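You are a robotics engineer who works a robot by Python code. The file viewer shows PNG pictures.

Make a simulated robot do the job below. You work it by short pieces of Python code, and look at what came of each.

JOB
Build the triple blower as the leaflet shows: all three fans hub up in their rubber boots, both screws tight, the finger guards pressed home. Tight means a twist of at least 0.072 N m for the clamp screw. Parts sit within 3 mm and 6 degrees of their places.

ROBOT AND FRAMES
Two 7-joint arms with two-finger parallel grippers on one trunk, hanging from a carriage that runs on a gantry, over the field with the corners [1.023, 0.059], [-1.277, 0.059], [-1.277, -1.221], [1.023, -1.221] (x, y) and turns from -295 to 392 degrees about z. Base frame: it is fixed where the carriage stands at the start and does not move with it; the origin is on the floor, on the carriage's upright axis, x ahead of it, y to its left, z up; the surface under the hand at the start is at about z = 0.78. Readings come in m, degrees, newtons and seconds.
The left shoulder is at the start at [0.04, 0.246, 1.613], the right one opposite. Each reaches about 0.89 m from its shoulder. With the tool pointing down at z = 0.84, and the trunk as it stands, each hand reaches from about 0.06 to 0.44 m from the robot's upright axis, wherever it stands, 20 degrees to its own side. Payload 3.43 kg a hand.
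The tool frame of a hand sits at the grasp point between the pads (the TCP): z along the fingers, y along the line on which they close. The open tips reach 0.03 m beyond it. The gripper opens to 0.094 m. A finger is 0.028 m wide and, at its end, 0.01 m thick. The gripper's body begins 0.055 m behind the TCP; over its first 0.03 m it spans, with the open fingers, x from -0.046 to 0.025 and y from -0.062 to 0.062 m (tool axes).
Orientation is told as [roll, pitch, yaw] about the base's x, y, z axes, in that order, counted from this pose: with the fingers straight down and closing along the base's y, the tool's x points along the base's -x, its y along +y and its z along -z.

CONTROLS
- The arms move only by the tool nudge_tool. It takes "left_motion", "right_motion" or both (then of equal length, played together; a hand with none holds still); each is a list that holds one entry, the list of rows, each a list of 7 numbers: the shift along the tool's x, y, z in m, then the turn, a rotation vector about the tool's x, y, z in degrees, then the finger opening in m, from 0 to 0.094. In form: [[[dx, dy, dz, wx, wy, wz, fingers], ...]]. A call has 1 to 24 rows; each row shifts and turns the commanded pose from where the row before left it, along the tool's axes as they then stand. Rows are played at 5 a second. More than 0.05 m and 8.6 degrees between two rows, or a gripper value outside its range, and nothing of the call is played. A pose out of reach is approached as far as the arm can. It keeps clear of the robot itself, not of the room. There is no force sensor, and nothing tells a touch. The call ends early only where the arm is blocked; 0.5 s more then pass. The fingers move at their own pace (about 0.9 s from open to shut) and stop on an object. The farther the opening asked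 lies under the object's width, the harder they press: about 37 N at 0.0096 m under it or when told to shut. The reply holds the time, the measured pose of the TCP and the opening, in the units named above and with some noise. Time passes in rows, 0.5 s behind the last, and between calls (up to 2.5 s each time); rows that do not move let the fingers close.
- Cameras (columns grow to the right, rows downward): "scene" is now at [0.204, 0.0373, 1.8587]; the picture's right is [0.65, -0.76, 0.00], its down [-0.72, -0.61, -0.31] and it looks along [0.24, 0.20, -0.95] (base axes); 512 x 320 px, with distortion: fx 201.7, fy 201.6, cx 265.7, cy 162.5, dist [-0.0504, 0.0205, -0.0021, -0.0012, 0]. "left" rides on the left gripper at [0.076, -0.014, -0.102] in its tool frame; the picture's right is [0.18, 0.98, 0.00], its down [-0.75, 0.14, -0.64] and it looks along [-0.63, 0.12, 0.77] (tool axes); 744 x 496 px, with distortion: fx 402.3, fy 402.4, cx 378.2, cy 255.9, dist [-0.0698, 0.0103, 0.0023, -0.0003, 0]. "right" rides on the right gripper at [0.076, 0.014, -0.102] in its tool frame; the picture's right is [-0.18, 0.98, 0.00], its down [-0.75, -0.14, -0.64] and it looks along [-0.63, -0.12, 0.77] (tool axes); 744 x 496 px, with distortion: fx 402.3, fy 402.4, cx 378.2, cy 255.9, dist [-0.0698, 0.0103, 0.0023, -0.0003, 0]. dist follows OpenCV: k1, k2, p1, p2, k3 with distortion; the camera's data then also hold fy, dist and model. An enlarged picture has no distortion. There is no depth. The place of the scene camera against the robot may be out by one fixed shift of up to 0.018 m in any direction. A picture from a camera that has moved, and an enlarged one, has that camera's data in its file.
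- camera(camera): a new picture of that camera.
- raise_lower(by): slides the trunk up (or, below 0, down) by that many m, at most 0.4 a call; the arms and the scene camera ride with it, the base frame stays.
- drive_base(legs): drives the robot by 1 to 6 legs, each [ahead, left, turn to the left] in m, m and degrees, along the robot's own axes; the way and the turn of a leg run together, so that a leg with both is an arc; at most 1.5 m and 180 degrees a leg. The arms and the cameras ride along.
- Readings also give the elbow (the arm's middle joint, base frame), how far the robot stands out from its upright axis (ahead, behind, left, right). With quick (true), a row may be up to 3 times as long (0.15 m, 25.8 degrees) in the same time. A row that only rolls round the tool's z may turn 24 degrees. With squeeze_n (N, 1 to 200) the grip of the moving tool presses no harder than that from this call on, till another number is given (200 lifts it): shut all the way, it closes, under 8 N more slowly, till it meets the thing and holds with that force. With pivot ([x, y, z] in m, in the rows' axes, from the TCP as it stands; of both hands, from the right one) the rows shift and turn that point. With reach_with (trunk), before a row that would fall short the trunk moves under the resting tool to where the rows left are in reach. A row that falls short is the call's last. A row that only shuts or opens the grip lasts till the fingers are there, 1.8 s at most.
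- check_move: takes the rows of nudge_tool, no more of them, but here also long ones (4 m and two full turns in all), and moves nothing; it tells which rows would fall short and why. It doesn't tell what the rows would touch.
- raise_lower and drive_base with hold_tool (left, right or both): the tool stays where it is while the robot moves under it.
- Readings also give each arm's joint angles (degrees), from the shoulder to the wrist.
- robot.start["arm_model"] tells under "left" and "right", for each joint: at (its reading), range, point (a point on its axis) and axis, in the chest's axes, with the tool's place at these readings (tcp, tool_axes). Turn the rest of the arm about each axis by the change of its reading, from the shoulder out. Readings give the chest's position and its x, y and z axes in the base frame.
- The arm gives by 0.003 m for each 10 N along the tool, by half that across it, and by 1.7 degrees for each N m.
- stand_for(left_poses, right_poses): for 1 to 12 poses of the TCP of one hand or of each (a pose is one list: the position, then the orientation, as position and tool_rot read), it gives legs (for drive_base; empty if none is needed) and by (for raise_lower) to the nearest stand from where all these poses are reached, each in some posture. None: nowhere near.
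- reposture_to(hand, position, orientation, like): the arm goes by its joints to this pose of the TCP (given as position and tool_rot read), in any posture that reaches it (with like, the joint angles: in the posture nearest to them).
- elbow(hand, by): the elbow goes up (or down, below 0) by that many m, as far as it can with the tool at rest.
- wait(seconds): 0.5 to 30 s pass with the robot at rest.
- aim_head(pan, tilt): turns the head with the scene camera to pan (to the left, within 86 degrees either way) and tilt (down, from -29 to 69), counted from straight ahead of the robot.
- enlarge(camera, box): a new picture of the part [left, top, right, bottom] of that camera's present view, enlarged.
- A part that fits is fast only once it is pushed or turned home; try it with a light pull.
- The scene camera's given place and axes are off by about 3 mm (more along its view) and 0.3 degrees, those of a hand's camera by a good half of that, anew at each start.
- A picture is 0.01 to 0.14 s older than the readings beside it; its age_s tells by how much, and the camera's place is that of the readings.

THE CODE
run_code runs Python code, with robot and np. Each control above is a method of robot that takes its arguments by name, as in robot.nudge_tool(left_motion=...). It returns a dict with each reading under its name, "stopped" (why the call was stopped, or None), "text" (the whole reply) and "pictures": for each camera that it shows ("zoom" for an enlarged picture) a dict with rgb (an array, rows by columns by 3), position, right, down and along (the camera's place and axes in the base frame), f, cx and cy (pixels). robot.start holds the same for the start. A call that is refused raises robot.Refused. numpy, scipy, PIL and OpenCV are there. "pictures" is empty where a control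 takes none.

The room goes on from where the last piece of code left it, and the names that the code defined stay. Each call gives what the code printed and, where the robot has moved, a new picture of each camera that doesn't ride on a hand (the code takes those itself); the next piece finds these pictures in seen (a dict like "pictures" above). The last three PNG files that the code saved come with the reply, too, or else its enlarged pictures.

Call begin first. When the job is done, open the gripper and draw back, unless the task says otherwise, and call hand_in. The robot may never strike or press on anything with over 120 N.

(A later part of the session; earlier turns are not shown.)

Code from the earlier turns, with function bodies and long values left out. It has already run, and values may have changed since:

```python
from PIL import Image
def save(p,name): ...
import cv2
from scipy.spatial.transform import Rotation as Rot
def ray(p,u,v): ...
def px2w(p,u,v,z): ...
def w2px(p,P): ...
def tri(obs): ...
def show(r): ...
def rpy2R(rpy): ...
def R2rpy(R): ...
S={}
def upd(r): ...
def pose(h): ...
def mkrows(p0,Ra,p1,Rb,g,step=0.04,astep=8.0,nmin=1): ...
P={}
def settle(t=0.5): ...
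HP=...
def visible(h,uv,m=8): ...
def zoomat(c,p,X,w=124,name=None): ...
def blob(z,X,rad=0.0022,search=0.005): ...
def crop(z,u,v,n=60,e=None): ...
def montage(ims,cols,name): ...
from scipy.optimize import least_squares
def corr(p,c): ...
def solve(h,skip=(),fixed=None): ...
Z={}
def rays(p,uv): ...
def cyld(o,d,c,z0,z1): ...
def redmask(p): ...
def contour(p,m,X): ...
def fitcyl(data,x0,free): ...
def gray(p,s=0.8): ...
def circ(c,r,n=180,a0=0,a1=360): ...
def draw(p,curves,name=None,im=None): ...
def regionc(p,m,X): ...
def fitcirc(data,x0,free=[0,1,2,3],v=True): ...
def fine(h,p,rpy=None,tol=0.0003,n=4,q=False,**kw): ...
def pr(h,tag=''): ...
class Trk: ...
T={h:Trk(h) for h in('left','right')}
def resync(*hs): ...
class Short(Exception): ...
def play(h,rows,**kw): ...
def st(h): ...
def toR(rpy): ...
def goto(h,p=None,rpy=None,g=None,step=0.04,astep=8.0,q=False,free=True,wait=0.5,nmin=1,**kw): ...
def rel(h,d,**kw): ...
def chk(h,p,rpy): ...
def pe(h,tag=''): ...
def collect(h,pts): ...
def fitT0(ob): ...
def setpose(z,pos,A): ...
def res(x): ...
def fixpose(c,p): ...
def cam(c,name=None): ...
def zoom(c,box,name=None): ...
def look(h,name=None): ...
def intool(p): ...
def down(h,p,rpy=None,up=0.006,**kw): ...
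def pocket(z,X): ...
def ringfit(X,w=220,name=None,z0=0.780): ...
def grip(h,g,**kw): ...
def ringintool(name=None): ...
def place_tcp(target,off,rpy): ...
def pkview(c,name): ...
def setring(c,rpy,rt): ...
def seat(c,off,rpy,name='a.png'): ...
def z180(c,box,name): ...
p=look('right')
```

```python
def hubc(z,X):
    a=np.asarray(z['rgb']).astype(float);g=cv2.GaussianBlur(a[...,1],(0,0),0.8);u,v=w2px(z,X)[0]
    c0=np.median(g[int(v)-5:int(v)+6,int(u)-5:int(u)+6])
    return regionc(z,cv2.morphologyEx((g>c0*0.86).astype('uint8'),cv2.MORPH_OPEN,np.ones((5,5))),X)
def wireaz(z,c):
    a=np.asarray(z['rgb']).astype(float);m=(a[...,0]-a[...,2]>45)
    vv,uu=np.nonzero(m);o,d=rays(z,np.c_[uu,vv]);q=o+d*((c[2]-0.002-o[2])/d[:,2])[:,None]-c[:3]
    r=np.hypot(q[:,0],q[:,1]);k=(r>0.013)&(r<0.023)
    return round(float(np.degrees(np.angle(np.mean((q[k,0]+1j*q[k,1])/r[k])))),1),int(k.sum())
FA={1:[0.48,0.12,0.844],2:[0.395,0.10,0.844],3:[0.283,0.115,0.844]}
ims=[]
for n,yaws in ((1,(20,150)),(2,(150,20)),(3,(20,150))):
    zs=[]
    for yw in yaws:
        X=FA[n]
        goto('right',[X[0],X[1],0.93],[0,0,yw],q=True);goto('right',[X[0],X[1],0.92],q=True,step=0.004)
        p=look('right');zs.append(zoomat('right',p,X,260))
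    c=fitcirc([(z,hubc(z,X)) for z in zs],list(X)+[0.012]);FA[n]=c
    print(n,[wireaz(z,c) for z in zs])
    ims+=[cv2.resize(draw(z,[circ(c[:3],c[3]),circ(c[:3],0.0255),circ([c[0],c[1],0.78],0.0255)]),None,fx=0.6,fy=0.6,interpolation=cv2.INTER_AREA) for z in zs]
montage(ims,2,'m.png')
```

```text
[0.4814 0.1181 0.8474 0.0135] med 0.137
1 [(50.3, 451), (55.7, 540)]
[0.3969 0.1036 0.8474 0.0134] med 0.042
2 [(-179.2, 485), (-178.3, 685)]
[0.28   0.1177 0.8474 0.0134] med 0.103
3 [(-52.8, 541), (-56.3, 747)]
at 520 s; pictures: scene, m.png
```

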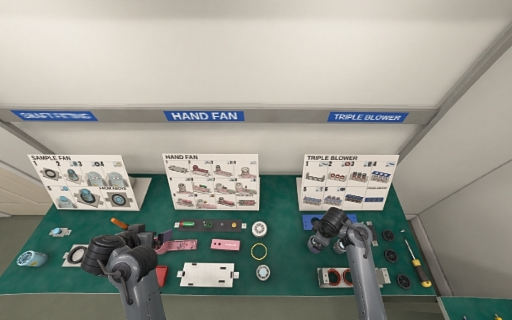

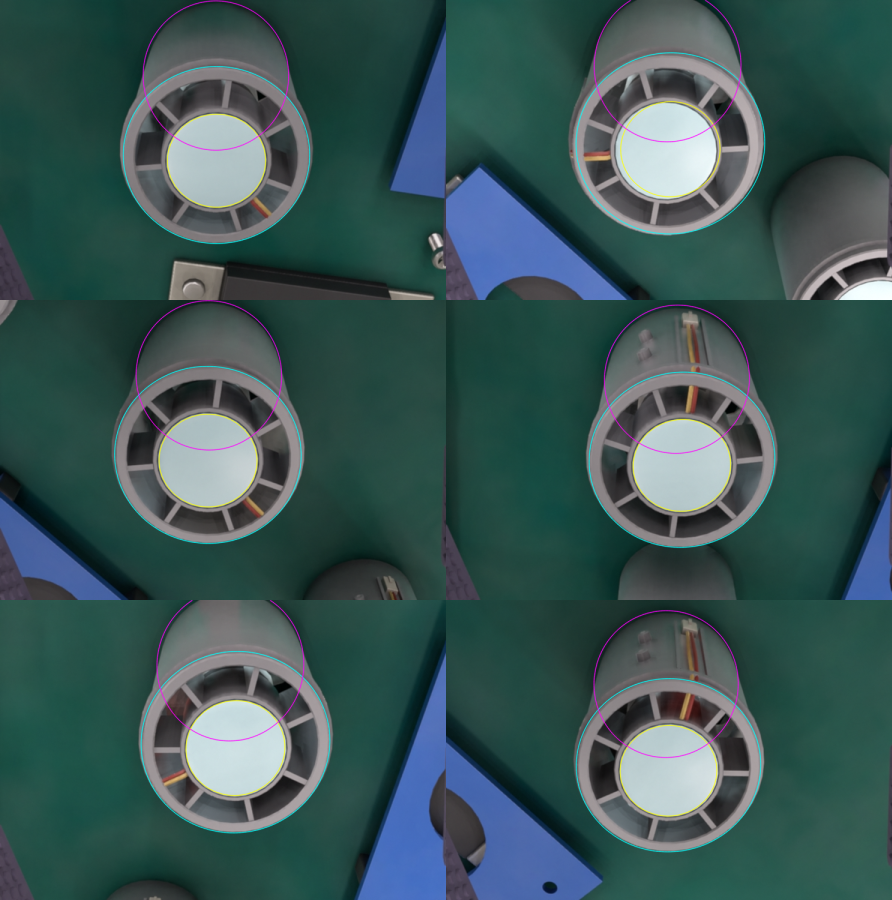

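```python
def pickfan(n,yw):
    c=FA[n]
    goto('right',[c[0],c[1],0.93],[0,0,yw],g=0.076,q=True)
    down('right',[c[0],c[1],0.885]);p=look('right');z=zoomat('right',p,c[:3],300)
    c2=fitcirc([(z,hubc(z,c[:3]))],c,[0,1,3])
    goto('right',[c2[0],c2[1],0.842],step=0.005)
    grip('right',0.0,squeeze_n=25)
    rel('right',[0,0,0.015],step=0.005,q=True);goto('right',[c2[0],c2[1],0.955],step=0.02)
def fanintool(name):
    p=intool(look('right'));z=intool(zoomat('right',p,[0,0,0.015],420))
    c=fitcirc([(z,hubc(z,[0,0,-0.0054]))],[0,0,-0.0054,0.0134],[0,1,2])
    draw(z,[circ(c[:3],c[3]),circ(c[:3],0.0255),circ([c[0],c[1],c[2]+0.0674],0.0255)],name);return c
pickfan(1,54);ft=fanintool('a.png');look('right','b.png');
```

```text
right [0.4831 0.1186 0.8849] [0.1, 0.2, 54.0] w 0.0766 err [ 1.6  0.5 -0.1] [-0.1  0.2 -0. ] q [12, 7, 22, 68, -13, -83, 26]
[0.4811 0.1172 0.8474 0.0134] med 0.051
right [0.4807 0.1167 0.8432] [0.1, 0.1, 54.0] w 0.0766 err [-0.4 -0.5  1.1] [-0.   0.1 -0. ] q [14, 8, 20, 59, -11, -75, 25]
right [0.4806 0.1166 0.843 ] [0.1, 0.2, 54.0] w 0.0528 err [-0.5 -0.6  0.9] [-0.1  0.2 -0. ] q [14, 8, 20, 59, -11, -75, 25]
right [0.4818 0.1176 0.9548] [0.1, 0.4, 54.0] w 0.0528 err [ 0.7  0.3 -0.2] [-0.2  0.3  0. ] q [12, 4, 25, 82, -14, -94, 24]
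[-0.0022 -0.0005 -0.0036  0.0134] med 0.102
at 535 s; pictures: scene, a.png, b.png
```

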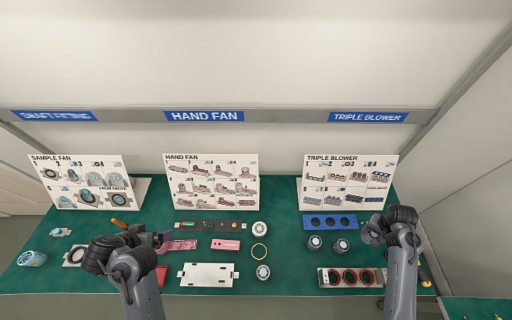

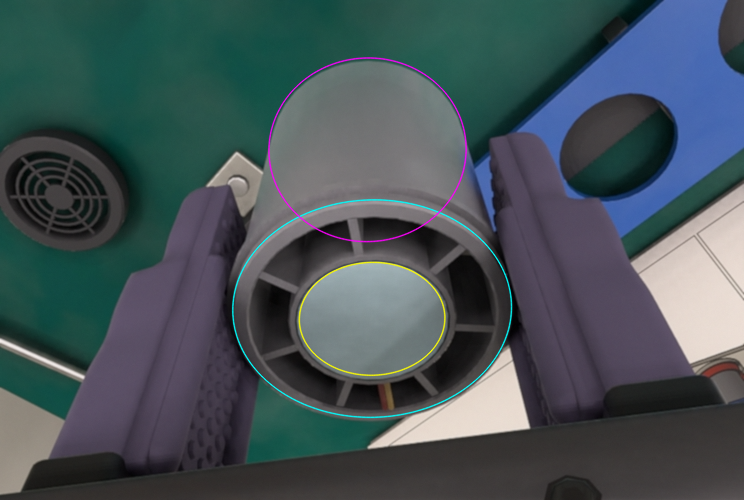

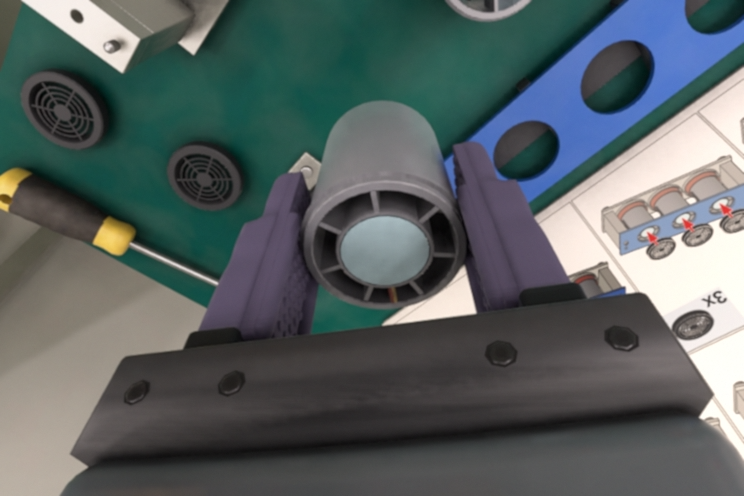

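```python
def fanview(c,off,name):
    p=look('right');z=zoomat('right',p,[c[0],c[1],0.81],260)
    b=T['right'].get()[0]+T['right'].get()[1]@np.array(off)
    draw(z,[circ([c[0],c[1],0.8073],0.029),circ([c[0],c[1],0.8073],0.0272),circ(b,0.0255)],name);return z
def hoverfan(c,off,rpy):
    goto('right',[c[0],c[1],0.955],rpy,q=True)
    down('right',place_tcp([c[0],c[1],0.845],off,rpy),step=0.02) if False else goto('right',place_tcp([c[0],c[1],0.89],off,rpy),q=True)
    goto('right',place_tcp([c[0],c[1],0.845],off,rpy),step=0.008);fanview(c,off,'a.png')
    goto('right',place_tcp([c[0],c[1],0.812],off,rpy),step=0.004);fanview(c,off,'b.png')
off=[-0.002,-0.0005,0.063]
hoverfan([0.486,-0.0163],off,[0,0,0])
```

```text
right [ 0.4839 -0.0146  0.908 ] [0.0, 0.0, 0.1] w 0.0528 err [-0.2  1.2  0.1] [-0.  -0.   0.1] q [-7, -4, 29, 97, 8, -89, 52]
right [ 0.4831 -0.0175  0.8739] [0.0, 0.0, 0.1] w 0.0528 err [-0.8 -1.6 -1. ] [-0.  -0.1  0.1] q [-6, -4, 30, 91, 8, -84, 51]
at 543 s; pictures: scene, a.png, b.png
```

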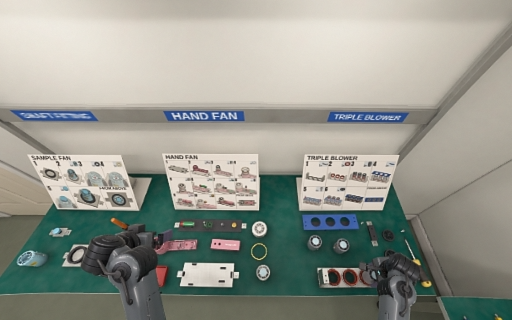

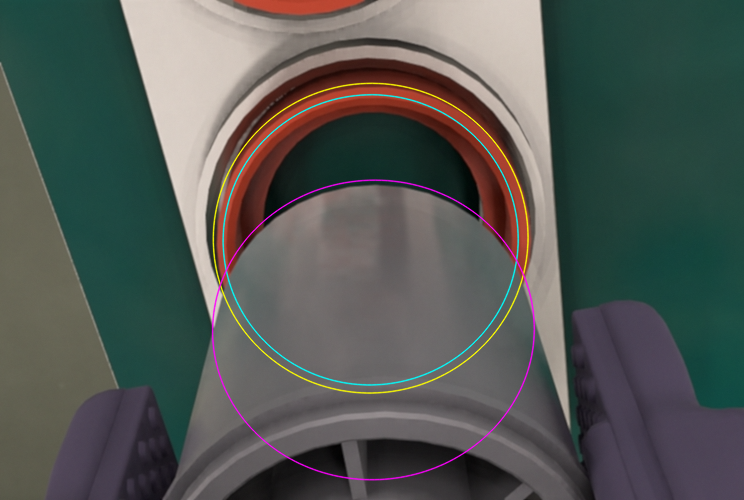

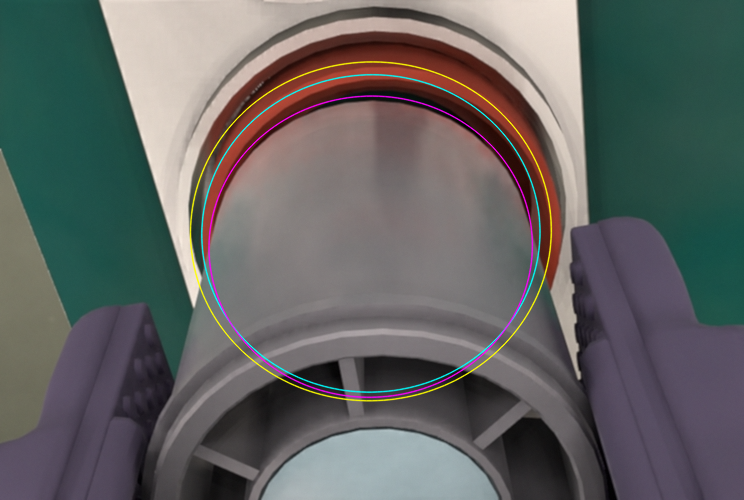

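```python
rel('right',[0,0.0015,-0.002],step=0.001);fanview([0.486,-0.0148],off,'a.png');
```

```text
right [ 0.4849 -0.0142  0.8737] [0.0, 0.0, 0.1] w 0.0528 err [0.9 0.2 0.8] [-0.  -0.1  0.1] q [-5, -4, 30, 90, 8, -84, 51]
at 544 s; pictures: scene, a.png
```

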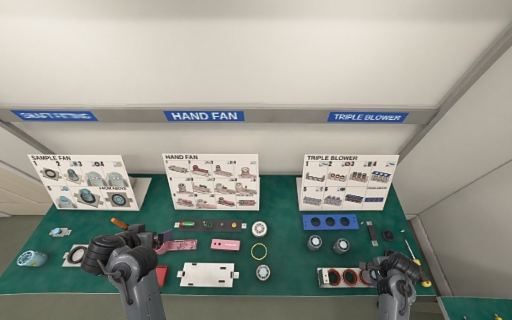

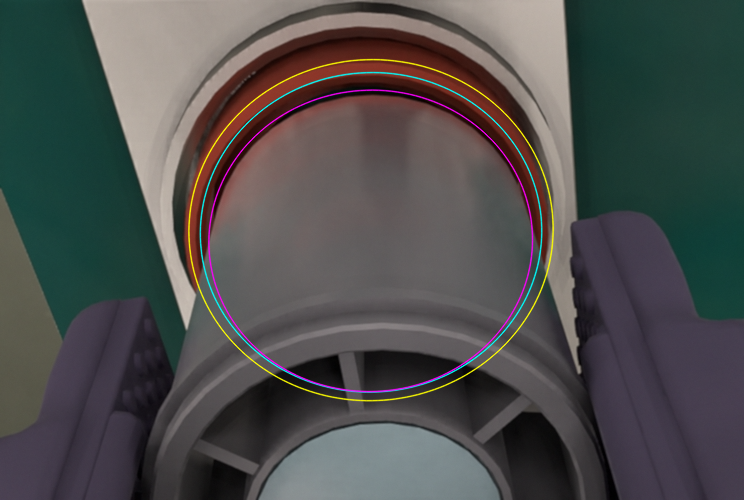

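```python
rel('right',[0,-0.0004,-0.008],step=0.001,free=False);fanview([0.486,-0.0152],off,'a.png')
rel('right',[0,0,-0.006],step=0.001,free=False);fanview([0.486,-0.0152],off,'b.png')
rel('right',[0,0,-0.003],step=0.001,free=False);fanview([0.486,-0.0152],off,'c.png');print(T['right'].get()[0])
```

```text
right [ 0.4842 -0.0146  0.8656] [0.0, 0.0, 0.1] w 0.0528 err [0.2 0.2 0.7] [-0.  -0.1  0.1] q [-6, -4, 30, 89, 3, -82, 56]
right [ 0.4835 -0.0153  0.8588] [-0.1, 0.0, 0.1] w 0.0528 err [-0.5 -0.5 -0.1] [-0.1 -0.1  0.1] q [-5, -4, 31, 88, 3, -81, 56]
right [ 0.4833 -0.0145  0.8568] [-0.2, 0.0, 0.1] w 0.0528 err [-0.7  0.3  0.9] [-0.2 -0.1  0.1] q [-5, -4, 31, 87, 3, -81, 56]
[ 0.484  -0.0148  0.8559]
at 550 s; pictures: scene, a.png, b.png, c.png
```

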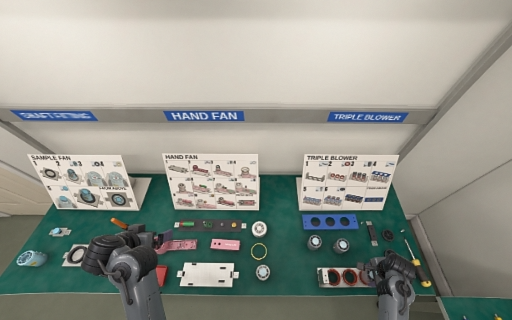

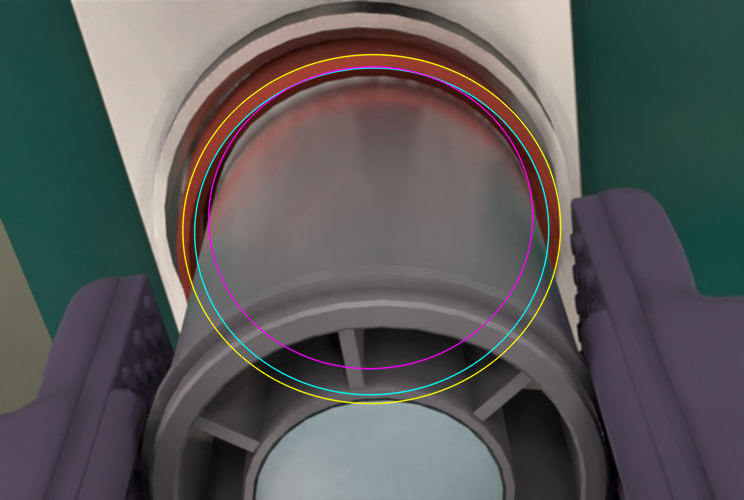

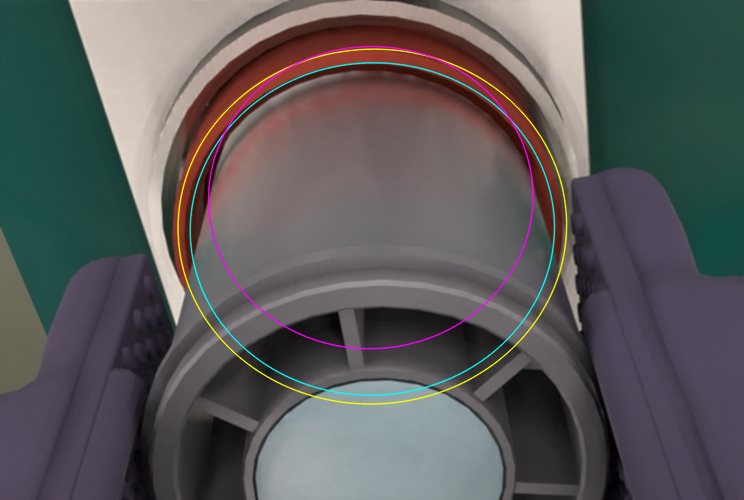

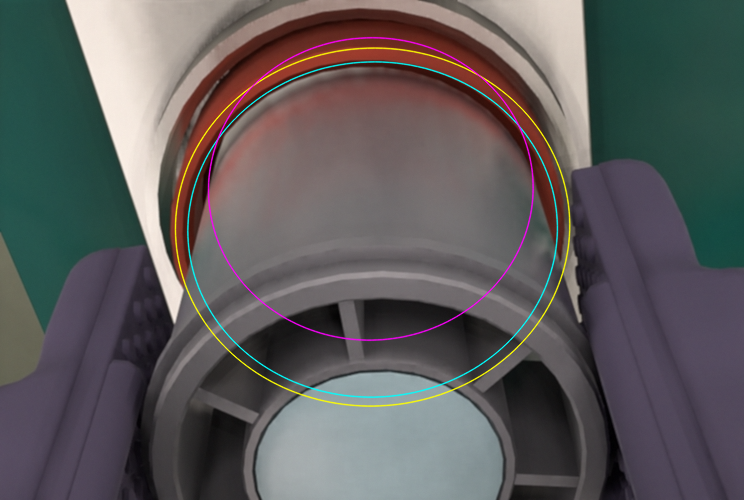

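```python
rel('right',[0,0,0.0008],free=False,q=True);grip('right',0.074)
rel('right',[0,0,0.08],step=0.01)
def fantop(X,yaws,name=None):
    zs=[]
    for yw in yaws:
        goto('right',[X[0],X[1],0.94],[0,0,yw],q=True);goto('right',[X[0],X[1],0.93],q=True,step=0.004)
        p=look('right');zs.append(zoomat('right',p,X,280))
    c=fitcirc([(z,hubc(z,X)) for z in zs],list(X)+[0.0134]);print([wireaz(z,c) for z in zs])
    if name: montage([cv2.resize(draw(z,[circ(c[:3],c[3])]),None,fx=0.6,fy=0.6,interpolation=cv2.INTER_AREA) for z in zs],2,name)
    return c
fantop([0.486,-0.016,0.862],(0,130),'c.png')
goto('right',[0.42,0.05,0.95],[0,0,170],q=True)
pickfan(2,181);ft=fanintool('a.png')
```

```text
right [ 0.4828 -0.0149  0.8554] [0.0, -0.1, 0.2] w 0.0736 err [-1.2 -0.1 -1.3] [-0.  -0.2  0.2] q [-5, -4, 31, 87, 3, -81, 56]
right [ 0.4834 -0.0164  0.9369] [0.0, -0.1, 0.2] w 0.0736 err [-0.5 -1.5  0.1] [-0.  -0.1  0.2] q [-8, -4, 30, 102, 4, -94, 56]
[ 0.4861 -0.0157  0.8609  0.0134] med 0.142
[(0.7, 378), (0.1, 573)]
right [0.397  0.1035 0.8849] [0.1, 0.2, -179.0] w 0.076 err [ 0.1 -0.1 -0. ] [-0.1 -0.2  0. ] q [10, 12, 9, 71, -55, -78, -48]
[0.3966 0.1024 0.8474 0.0135] med 0.049
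right [0.3957 0.1038 0.8417] [0.1, 0.2, -179.0] w 0.076 err [-0.9  1.3 -0.3] [-0.1 -0.2  0. ] q [11, 16, 0, 63, -46, -69, -51]
right [0.3956 0.1039 0.8418] [0.1, 0.2, -179.0] w 0.0524 err [-1.   1.4 -0.2] [-0.1 -0.2  0. ] q [11, 16, 0, 63, -46, -69, -51]
right [0.3989 0.1033 0.9556] [0.1, 0.2, -179.0] w 0.0524 err [2.2 0.8 0.6] [-0.  -0.2  0. ] q [13, -1, 30, 82, -68, -98, -52]
[-0.     -0.0004 -0.0068  0.0134] med 0.074
at 578 s; pictures: scene, c.png, a.png
```

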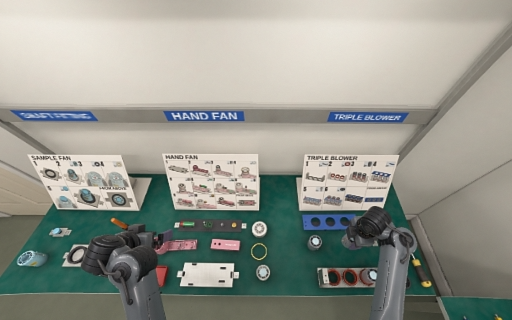

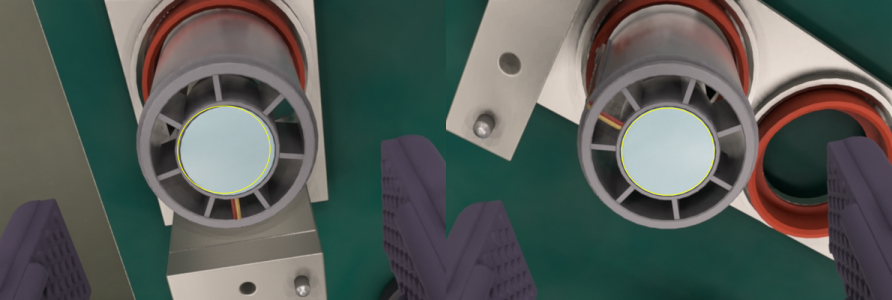

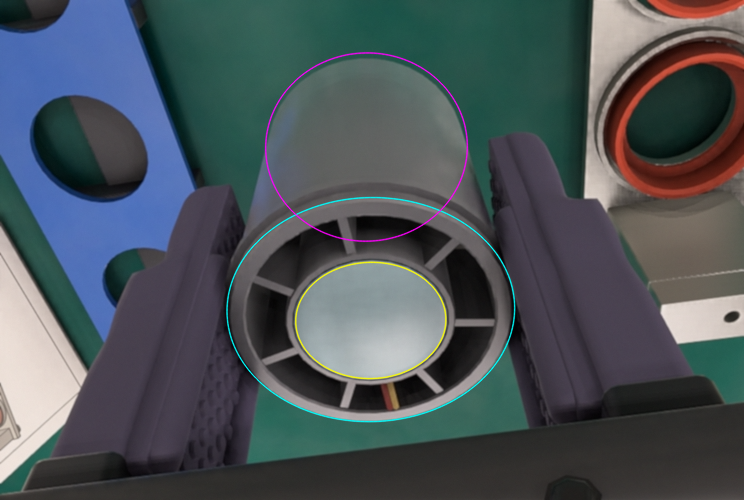

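```python
off=[-0.0012,-0.0004,0.062]
goto('right',[0.41,0.04,0.955],[0,0,90],q=True)
hoverfan([0.4162,-0.016],off,[0,0,0])
```

```text
right [ 0.4153 -0.0142  0.9063] [0.2, 0.2, 0.3] w 0.0524 err [ 0.3  1.4 -0.7] [0.2 0.2 0.2] q [-12, -5, 19, 101, 8, -88, 63]
right [ 0.4142 -0.0149  0.8732] [0.2, 0.2, 0.3] w 0.0524 err [-0.7  0.7 -0.8] [0.2 0.2 0.2] q [-11, -5, 19, 95, 7, -83, 62]
at 591 s; pictures: scene, a.png, b.png
```

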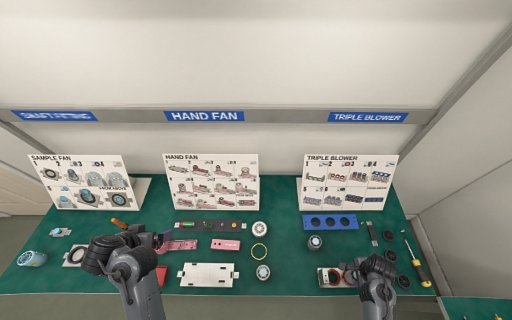

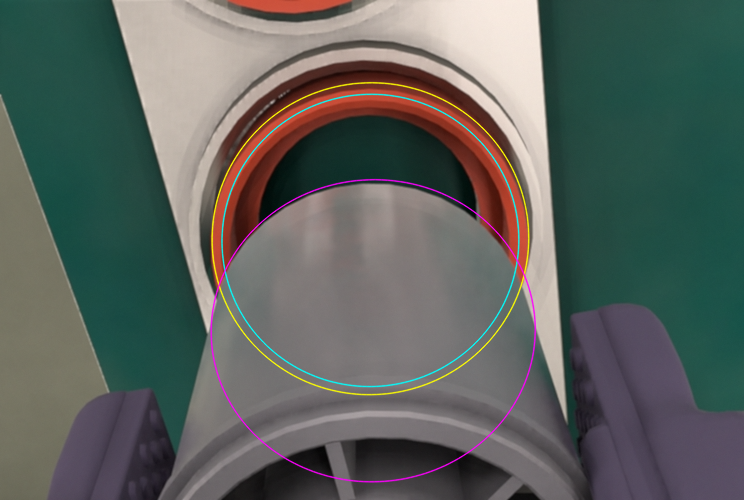

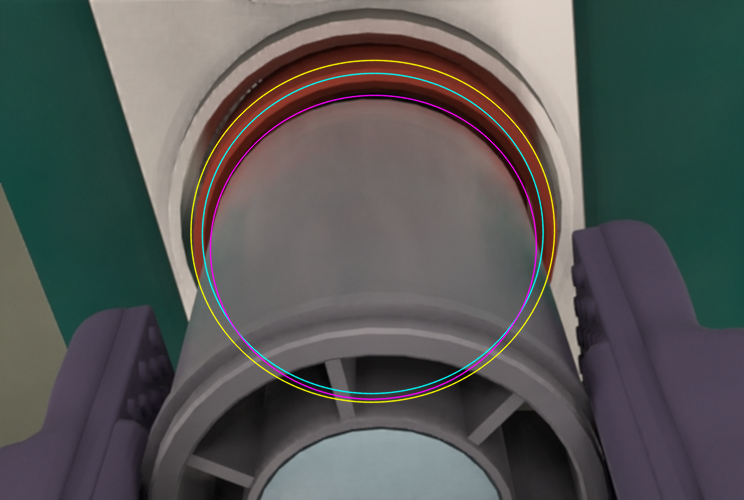

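```python
rel('right',[0.0002,0,-0.019],step=0.001,free=False);fanview([0.4162,-0.016],off,'a.png')
rel('right',[0,0,0.0006],free=False,q=True);grip('right',0.074)
rel('right',[0,0,0.085],step=0.01)
fantop([0.416,-0.016,0.861],(0,130),'c.png')
goto('right',[0.33,0.05,0.95],[0,0,125],q=True)
pickfan(3,126);ft=fanintool('b.png')
```

```text
right [ 0.4149 -0.0155  0.8553] [0.2, 0.2, 0.3] w 0.0524 err [-0.2  0.1  0.3] [0.2 0.2 0.2] q [-11, -4, 20, 92, 1, -80, 68]
right [ 0.4149 -0.0154  0.8553] [0.2, 0.2, 0.3] w 0.0745 err [-0.2  0.2 -0.3] [0.2 0.2 0.2] q [-11, -4, 20, 92, 1, -80, 68]
right [ 0.4163 -0.0152  0.9411] [0.2, 0.2, 0.3] w 0.0745 err [1.1 0.3 0.6] [0.2 0.2 0.2] q [-12, -5, 20, 107, 2, -94, 68]
[ 0.4156 -0.0163  0.8622  0.0134] med 0.164
[(0.6, 431), (5.0, 558)]
right [0.2798 0.1178 0.885 ] [0.1, -0.1, 125.8] w 0.0761 err [-0.2  0.  -0. ] [-0.   0.1 -0.1] q [10, 4, -2, 74, -34, -82, -1]
[0.2802 0.1175 0.8474 0.0134] med 0.072
right [0.2805 0.1166 0.8419] [0.1, -0.1, 125.8] w 0.0761 err [ 0.3 -0.8 -0.1] [-0.   0.1 -0.1] q [12, 6, -8, 65, -30, -74, -1]
right [0.2806 0.1166 0.8419] [0.1, -0.1, 125.8] w 0.0525 err [ 0.4 -0.8 -0.1] [-0.   0.1 -0.1] q [12, 6, -7, 65, -30, -74, -1]
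right [0.2797 0.1186 0.9535] [0.1, -0.1, 125.8] w 0.0525 err [-0.5  1.  -1.4] [ 0.   0.1 -0.1] q [8, -3, 7, 87, -39, -96, -3]
[-0.0021 -0.0004 -0.0048  0.0134] med 0.267
at 624 s; pictures: scene, a.png, c.png, b.png
```

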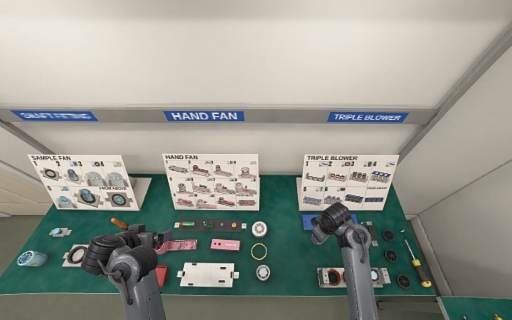

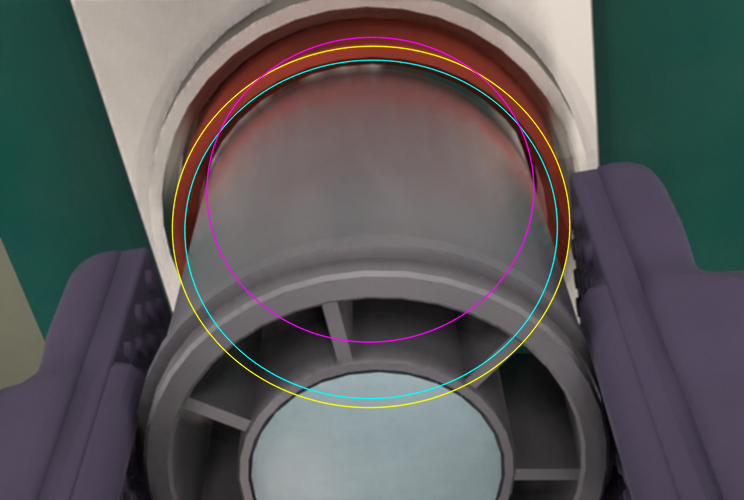

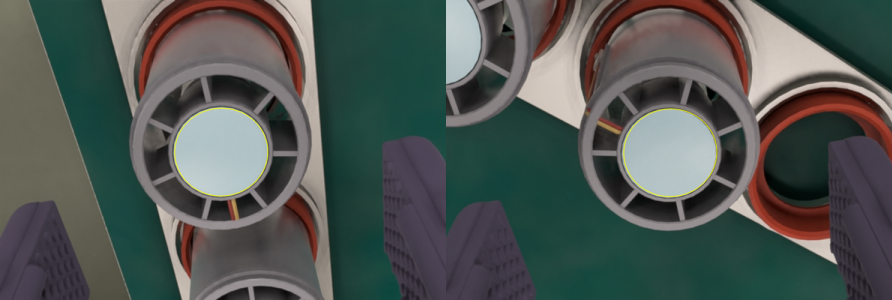

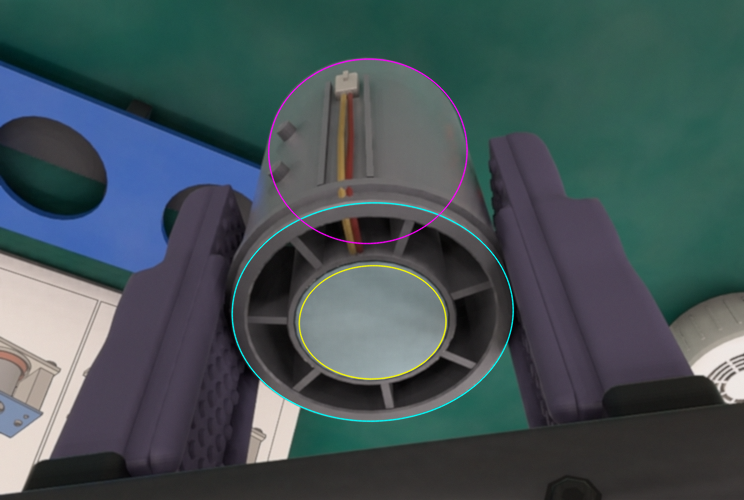

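```python
off=[-0.0018,-0.0004,0.062]
hoverfan([0.346,-0.0162],off,[0,0,180])
```

```text
right [ 0.3481 -0.0176  0.9062] [-0.1, -0.1, 179.9] w 0.0525 err [ 0.2 -1.  -0.8] [ 0.1  0.1 -0. ] q [-15, -3, 12, 104, -21, -88, -82]
right [ 0.3484 -0.0186  0.8738] [-0.1, -0.1, 179.9] w 0.0525 err [ 0.5 -1.9 -0.2] [ 0.1  0.1 -0. ] q [-15, 0, 10, 98, -20, -82, -80]
at 633 s; pictures: scene, a.png, b.png
```

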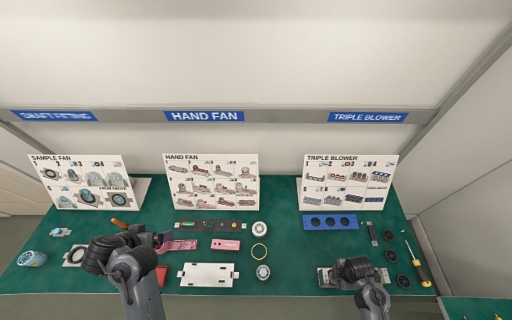

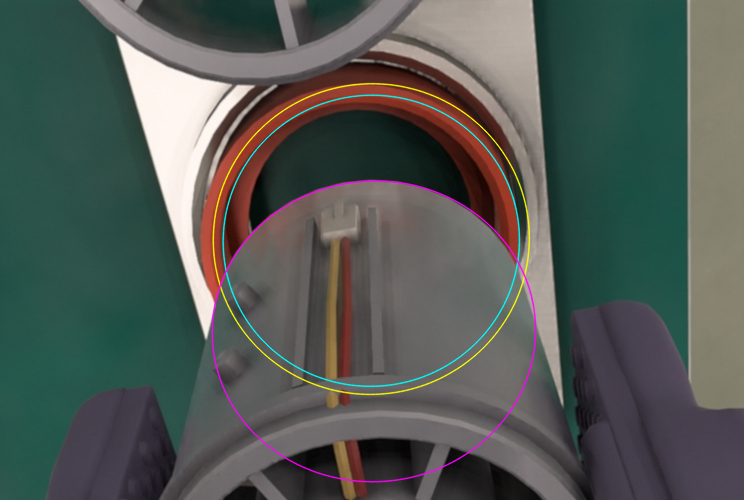

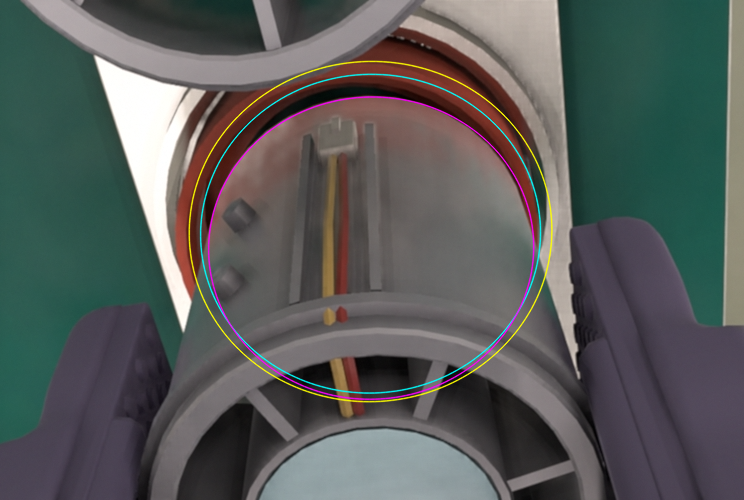

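```python
rel('right',[0.0006,0.0016,-0.002],step=0.001,free=False);fanview([0.3466,-0.0146],off,'a.png');
```

```text
right [ 0.3492 -0.0167  0.8716] [-0.1, -0.1, 179.9] w 0.0525 err [ 0.7 -1.6 -0.4] [ 0.1  0.1 -0. ] q [-15, 0, 10, 97, -20, -82, -80]
at 634 s; pictures: scene, a.png
```

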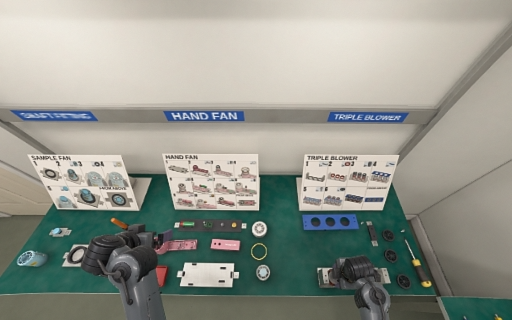

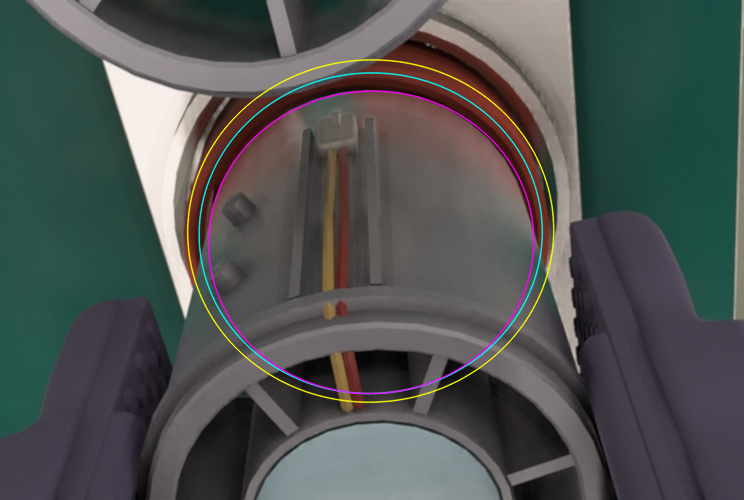

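```python
rel('right',[0,0.0002,-0.017],step=0.001,free=False);fanview([0.3466,-0.0146],off,'a.png')
rel('right',[0,0,0.0006],free=False,q=True);grip('right',0.074)
rel('right',[0,0,0.085],step=0.01)
fantop([0.3465,-0.016,0.861],(170,40),'c.png')
goto('right',[0.37,0.17,0.95],[0,0,90],g=0.094);P['pl']=look('right','b.png')
```

```text
right [ 0.3482 -0.0166  0.8551] [0.2, -0.2, 179.9] w 0.0525 err [-0.3 -1.7  0.1] [-0.2  0.2 -0. ] q [-14, 1, 9, 94, -19, -80, -80]
right [ 0.3482 -0.0167  0.8551] [0.1, -0.2, 179.9] w 0.0745 err [-0.3 -1.8 -0.5] [-0.1  0.2 -0. ] q [-14, 1, 9, 94, -19, -79, -80]
right [ 0.3493 -0.0169  0.9398] [0.0, -0.2, 179.9] w 0.0745 err [ 0.8 -2.  -0.8] [-0.   0.2 -0.1] q [-15, -6, 15, 109, -23, -93, -83]
[ 0.3478 -0.0146  0.8603  0.0135] med 0.052
[(-0.5, 657), (0.7, 415)]
right [0.37   0.1694 0.9509] [0.1, -0.2, 89.6] w 0.094 err [-0.  -0.5  0.8] [ 0.2  0.1 -0.4] q [16, 2, 5, 76, 14, -92, -19]
at 655 s; pictures: scene, a.png, c.png, b.png
```

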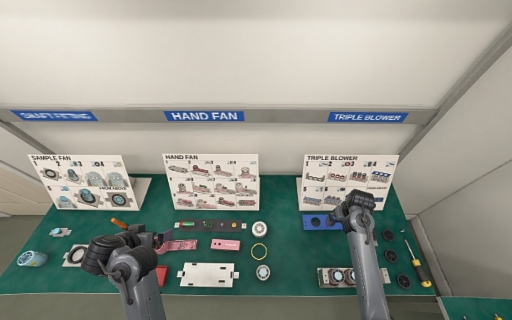

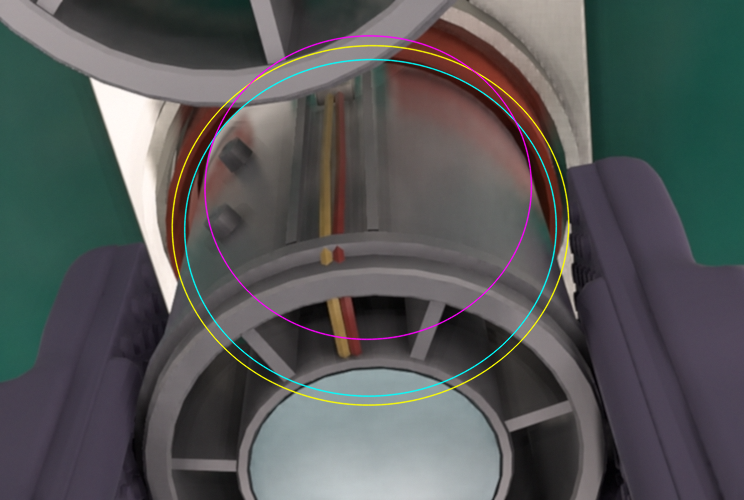

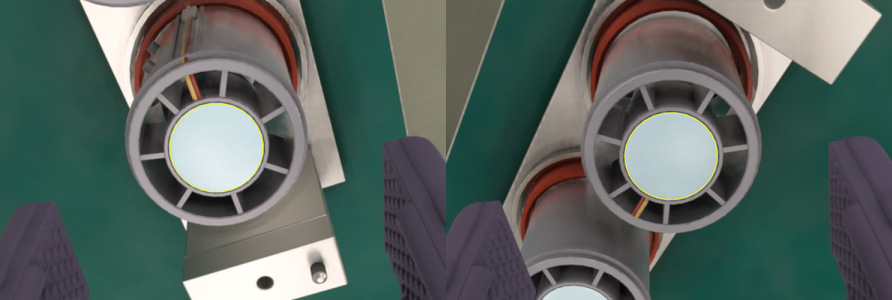

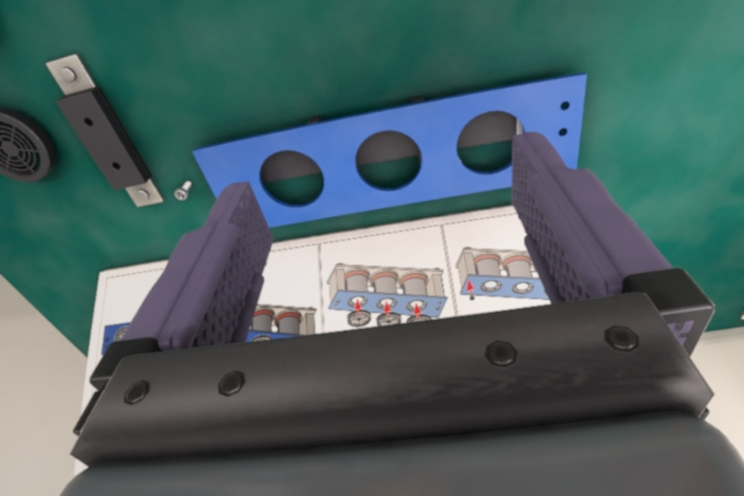

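```python
goto('right',[0.30,0.17,0.93],[0,0,90]);P['pl2']=look('right','a.png')
goto('right',[0.45,0.17,0.93],[0,0,90]);P['pl3']=look('right','b.png')
goto('right',[0.37,0.11,0.90],[0,-25,90]);P['pl4']=look('right');zoom('right',[250,60,520,240],'c.png')
```

```text
right [0.2997 0.1682 0.9298] [0.1, -0.2, 89.6] w 0.094 err [-0.3 -1.8 -0.2] [ 0.2  0.1 -0.4] q [15, -1, -3, 74, 16, -89, -13]
right [0.4502 0.168  0.9302] [0.0, -0.2, 89.8] w 0.094 err [ 0.1 -1.8  0.2] [ 0.2  0.  -0.2] q [18, 5, 15, 69, 8, -88, -24]
right [0.3705 0.1101 0.9003] [-0.1, -25.0, 89.7] w 0.094 err [0.4 0.1 0.3] [ 0.  -0.1 -0.3] q [-6, -5, 16, 92, -8, -60, -9]
at 660 s; pictures: scene, a.png, b.png, c.png
```

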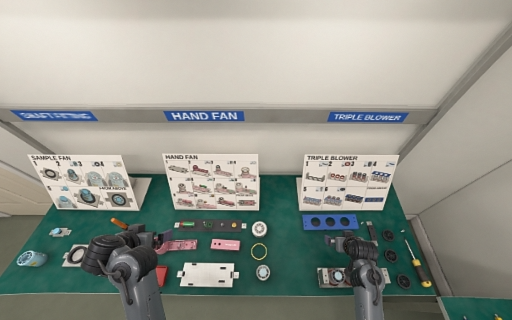

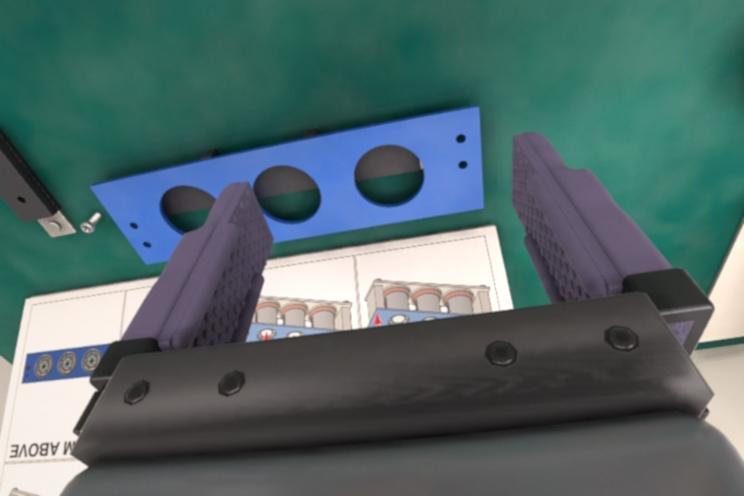

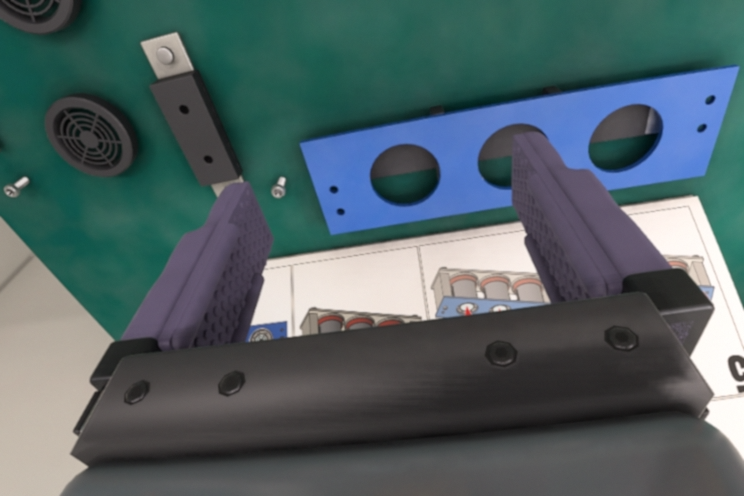

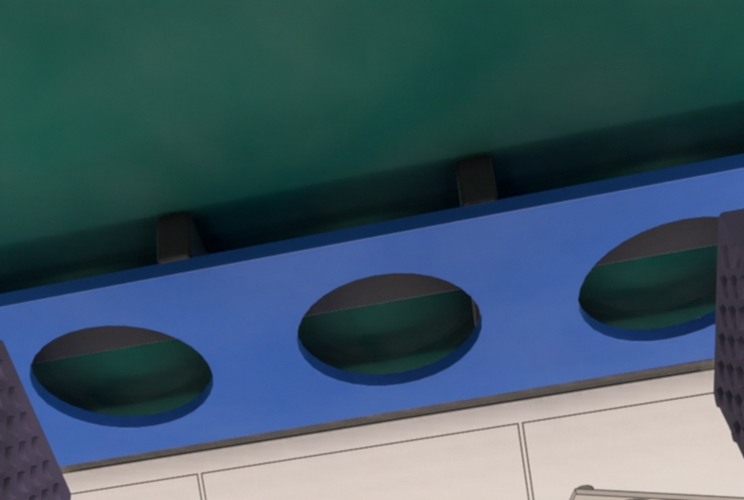

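```python
a,b,c=P['pl2'],P['pl3'],P['pl']
for n,o in dict(cFL=[(a,479,107),(b,738,66.5),(c,586,74)],cBL=[(a,484,208),(b,705,175)],cFR=[(a,91,186),(b,300.5,143.5),(c,193,152)],cBR=[(a,146,263.5),(b,330.5,234.5)],
   hLpin=[(a,461,139),(b,710,100),(c,565,105.5)],hLs=[(a,463,165),(b,702,128),(c,563,132)],hRs=[(a,134.5,226),(b,334,189.5)],hRpin=[(a,147,245),(b,341,211.5)],
   leafBL=[(a,495,226),(b,696,197)],leafBR=[(a,26,298),(c,99,272)],
   leafTop=[(P['leaf'],412,303),(P['leaf'],412,303)]).items():
    if n!='leafTop': print(n,*tri(o))
s=seen['scene']
print('leaf corners',px2w(s,297,210,0.785),px2w(s,383,210,0.785))
X,e=tri([(P['leaf'],504,143),(b,738,372)]);print('digit',X,e)
X,e=tri([(P['leaf'],614,126),(b,738,372)]);print('digit5',X,e)
print('screw1',tri([(a,88,228),(b,278,192),(c,181,195)]))
```

```text
cFL [0.244  0.1841 0.7985] [0.0005, 0.0006, 0.0011]
cBL [0.2433 0.2555 0.8   ] [0.0001, 0.0001]
cFR [0.5036 0.1866 0.7976] [0.0001, 0.0004, 0.0005]
cBR [0.5036 0.2583 0.7979] [0.0004, 0.0004]
hLpin [0.2558 0.2017 0.7996] [0.0005, 0.0006, 0.001]
hLs [0.2557 0.2195 0.7998] [0.0004, 0.0005, 0.0009]
hRs [0.4915 0.2228 0.7983] [0.0002, 0.0002]
hRpin [0.4909 0.24   0.7994] [0.0001, 0.0001]
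leafBL [0.2327 0.2837 0.7859] [0.0003, 0.0003]
leafBR [0.6598 0.2858 0.78  ] [0.0005, 0.0005]
leaf corners [0.2143 0.2707 0.785 ] [0.6505 0.2681 0.785 ]
digit [0.3853 0.1691 0.971 ] [0.0188, 0.0188]
digit5 [0.248  0.3474 0.8936] [0.0008, 0.0008]
screw1 (array([0.5296, 0.2177, 0.7964]), [0.0006, 0.0003, 0.0009])
at 660 s; pictures: none, as the robot has not moved
```

```python
goto('right',[0.36,0.08,0.97],[0,0,90],q=True)
r=upd(robot.raise_lower(by=-0.015))
r=upd(robot.drive_base(legs=[[0.025,-0.08,0]])); resync(); print(S['chest position'],S['robot x, y, heading']);st('right');st('left')
for q_ in ([0.40,0.12,0.94],[0.50,0.05,0.94],[0.30,0.08,0.94]): goto('right',q_,[0,0,90],q=True)
def holefit(X,yaws,zt=0.93,rad=0.0027,h='right'):
    ob=[]
    for yw in yaws:
        goto(h,[X[0],X[1],zt+0.008],[0,0,yw],q=True);goto(h,[X[0],X[1],zt],q=True,step=0.003)
        p=look(h);z=zoomat(h,p,X,180);e,s=blob(z,np.array(X),rad=rad);ob.append((z,*e[0]))
    Y,res=tri(ob);print(Y,res);return Y,[o[0] for o in ob]
pL,zsL=holefit(HP['pL'],(170,90,10))
pR,zsR=holefit([0.5346,-0.0167,0.8625],(10,90,170))
st('right')
for z,n in ((zsL[0],'a.png'),(zsL[2],'b.png')): draw(z,[pL+[0,-0.0175,0.0065],circ(pL+[0,-0.0175,0],0.0025)],n)
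draw(zsR[0],[pR+[0,0.0175,0.0065],circ(pR+[0,0.0175,0],0.0025)],'c.png');
```

```text
[0.1423, -0.3263, 1.4619] [0.1422, -0.328, 90.2]
right [0.442 0.105 0.954] [-0.2, -0.1, 90.1] w 0.094 err [0. 0. 0.] [0. 0. 0.] q [0, 0, 9, 98, -5, -98, -5]
left [-0.2236  0.1008  1.0577] [0.0, -27.9, 90.0] w 0.0941 err [0. 0. 0.] [0. 0. 0.] q [0, -13, 19, 119, 50, -88, -73]
[ 0.2984 -0.0155  0.8618] [0.0005, 0.0003, 0.0003]
[ 0.5344 -0.0166  0.8621] [0.0002, 0.0003, 0.0002]
right [ 0.5346 -0.0162  0.93  ] [0.1, 0.3, 169.9] w 0.094 err [-0.   0.5 -0. ] [-0.1 -0.3 -0.1] q [-8, -11, 40, 107, -40, -95, -81]
at 696 s; pictures: scene, a.png, b.png, c.png
```

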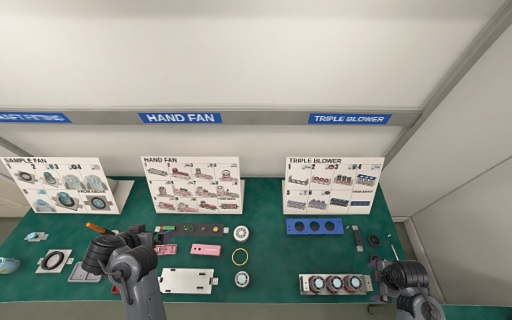

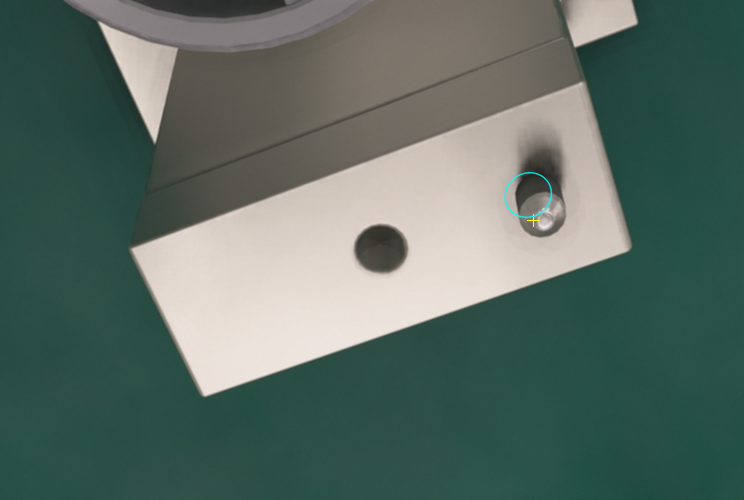

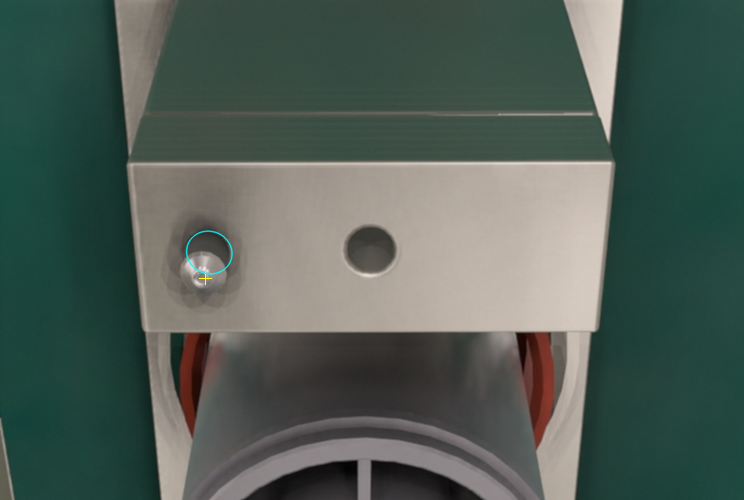

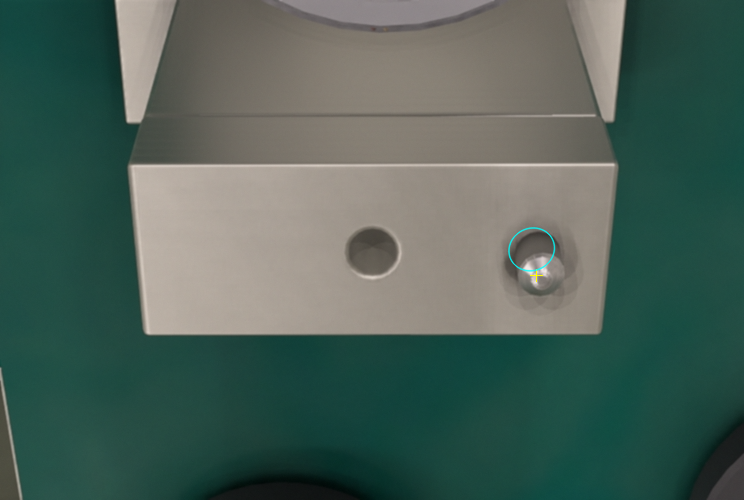

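```python
def bluetop(z):
    a=cv2.GaussianBlur(np.asarray(z['rgb']).astype(float),(0,0),0.8); m=(a[...,2]-a[...,0]>35)&(a[...,2]-a[...,1]>20)
    ref=np.percentile(a[...,2][m],50); return m&(a[...,2]>0.75*ref)
def platefit(z,x0,free=[0,1,2],name=None,ext=0.06):
    # x0: cx,cy,yaw(rad),z,R,halfwidth
    m=bluetop(z).astype('uint8');cs,_=cv2.findContours(m,cv2.RETR_LIST,cv2.CHAIN_APPROX_NONE)
    c=np.vstack([c[:,0] for c in cs if len(c)>40]).astype(float);H,W=m.shape
    c=c[(c[:,0]>2)&(c[:,0]<W-3)&(c[:,1]>2)&(c[:,1]<H-3)]
    o,d=rays(z,c);x0=np.array(x0,float)
    def loc(x):
        q=o[:2]+d[:,:2]*((x[3]-o[2])/d[:,2])[:,None]-x[:2];cs_,sn=np.cos(x[2]),np.sin(x[2])
        return np.c_[q@[cs_,sn],q@[-sn,cs_]]
    def dist(x):
        q=loc(x);D=[np.hypot(q[:,0]-k*0.0695,q[:,1])-x[4] for k in(-1,0,1)]+[np.abs(q[:,1])-x[5]]
        D=np.array(D);return D[np.argmin(np.abs(D),0),np.arange(len(q))]*1000
    def res(y):
        x=x0.copy();x[free]=y;return dist(x)
    y=x0[free]
    for fs in (1.0,0.15): y=least_squares(res,y,x_scale=0.001,loss='cauchy',f_scale=fs).x
    x=x0.copy();x[free]=y;print('plate',x[:2],'yaw',np.degrees(x[2]).round(2),x[3:],'med',np.median(np.abs(dist(x))).round(3))
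    if name:
        Rz=Rot.from_euler('z',x[2]).as_matrix();c0=np.array([x[0],x[1],x[3]])
        draw(z,[circ(c0+Rz@[k*0.0695,0,0],x[4]) for k in(-1,0,1)]+[c0+np.array([[t,sg*x[5],0] for t in np.linspace(-0.06,0.13,20)])@Rz.T for sg in(-1,1)],name)
    return x
goto('right',[0.48,0.05,0.95],[0,0,90],q=True);goto('right',[0.3736,0.18,0.93],[0,0,0.6],g=0.088,q=True)
down('right',[0.3736,0.2211,0.88],[0,0,0.6]);p=look('right','a.png');z1=zoom('right',[180,20,580,300])
xp=platefit(z1,[0.3736,0.2211,0.011,0.799,0.0205,0.036],[0,1,2,4,5],'b.png')
```

```text
right [0.3736 0.2226 0.8794] [0.2, -0.2, 1.0] w 0.0878 err [ 0.   1.4 -0.6] [ 0.3 -0.2  0.4] q [24, -6, 1, 55, 31, -78, 60]
plate [0.3731 0.2184] yaw 0.06 [0.799  0.0233 0.036 ] med 0.092
at 705 s; pictures: scene, a.png, b.png
```

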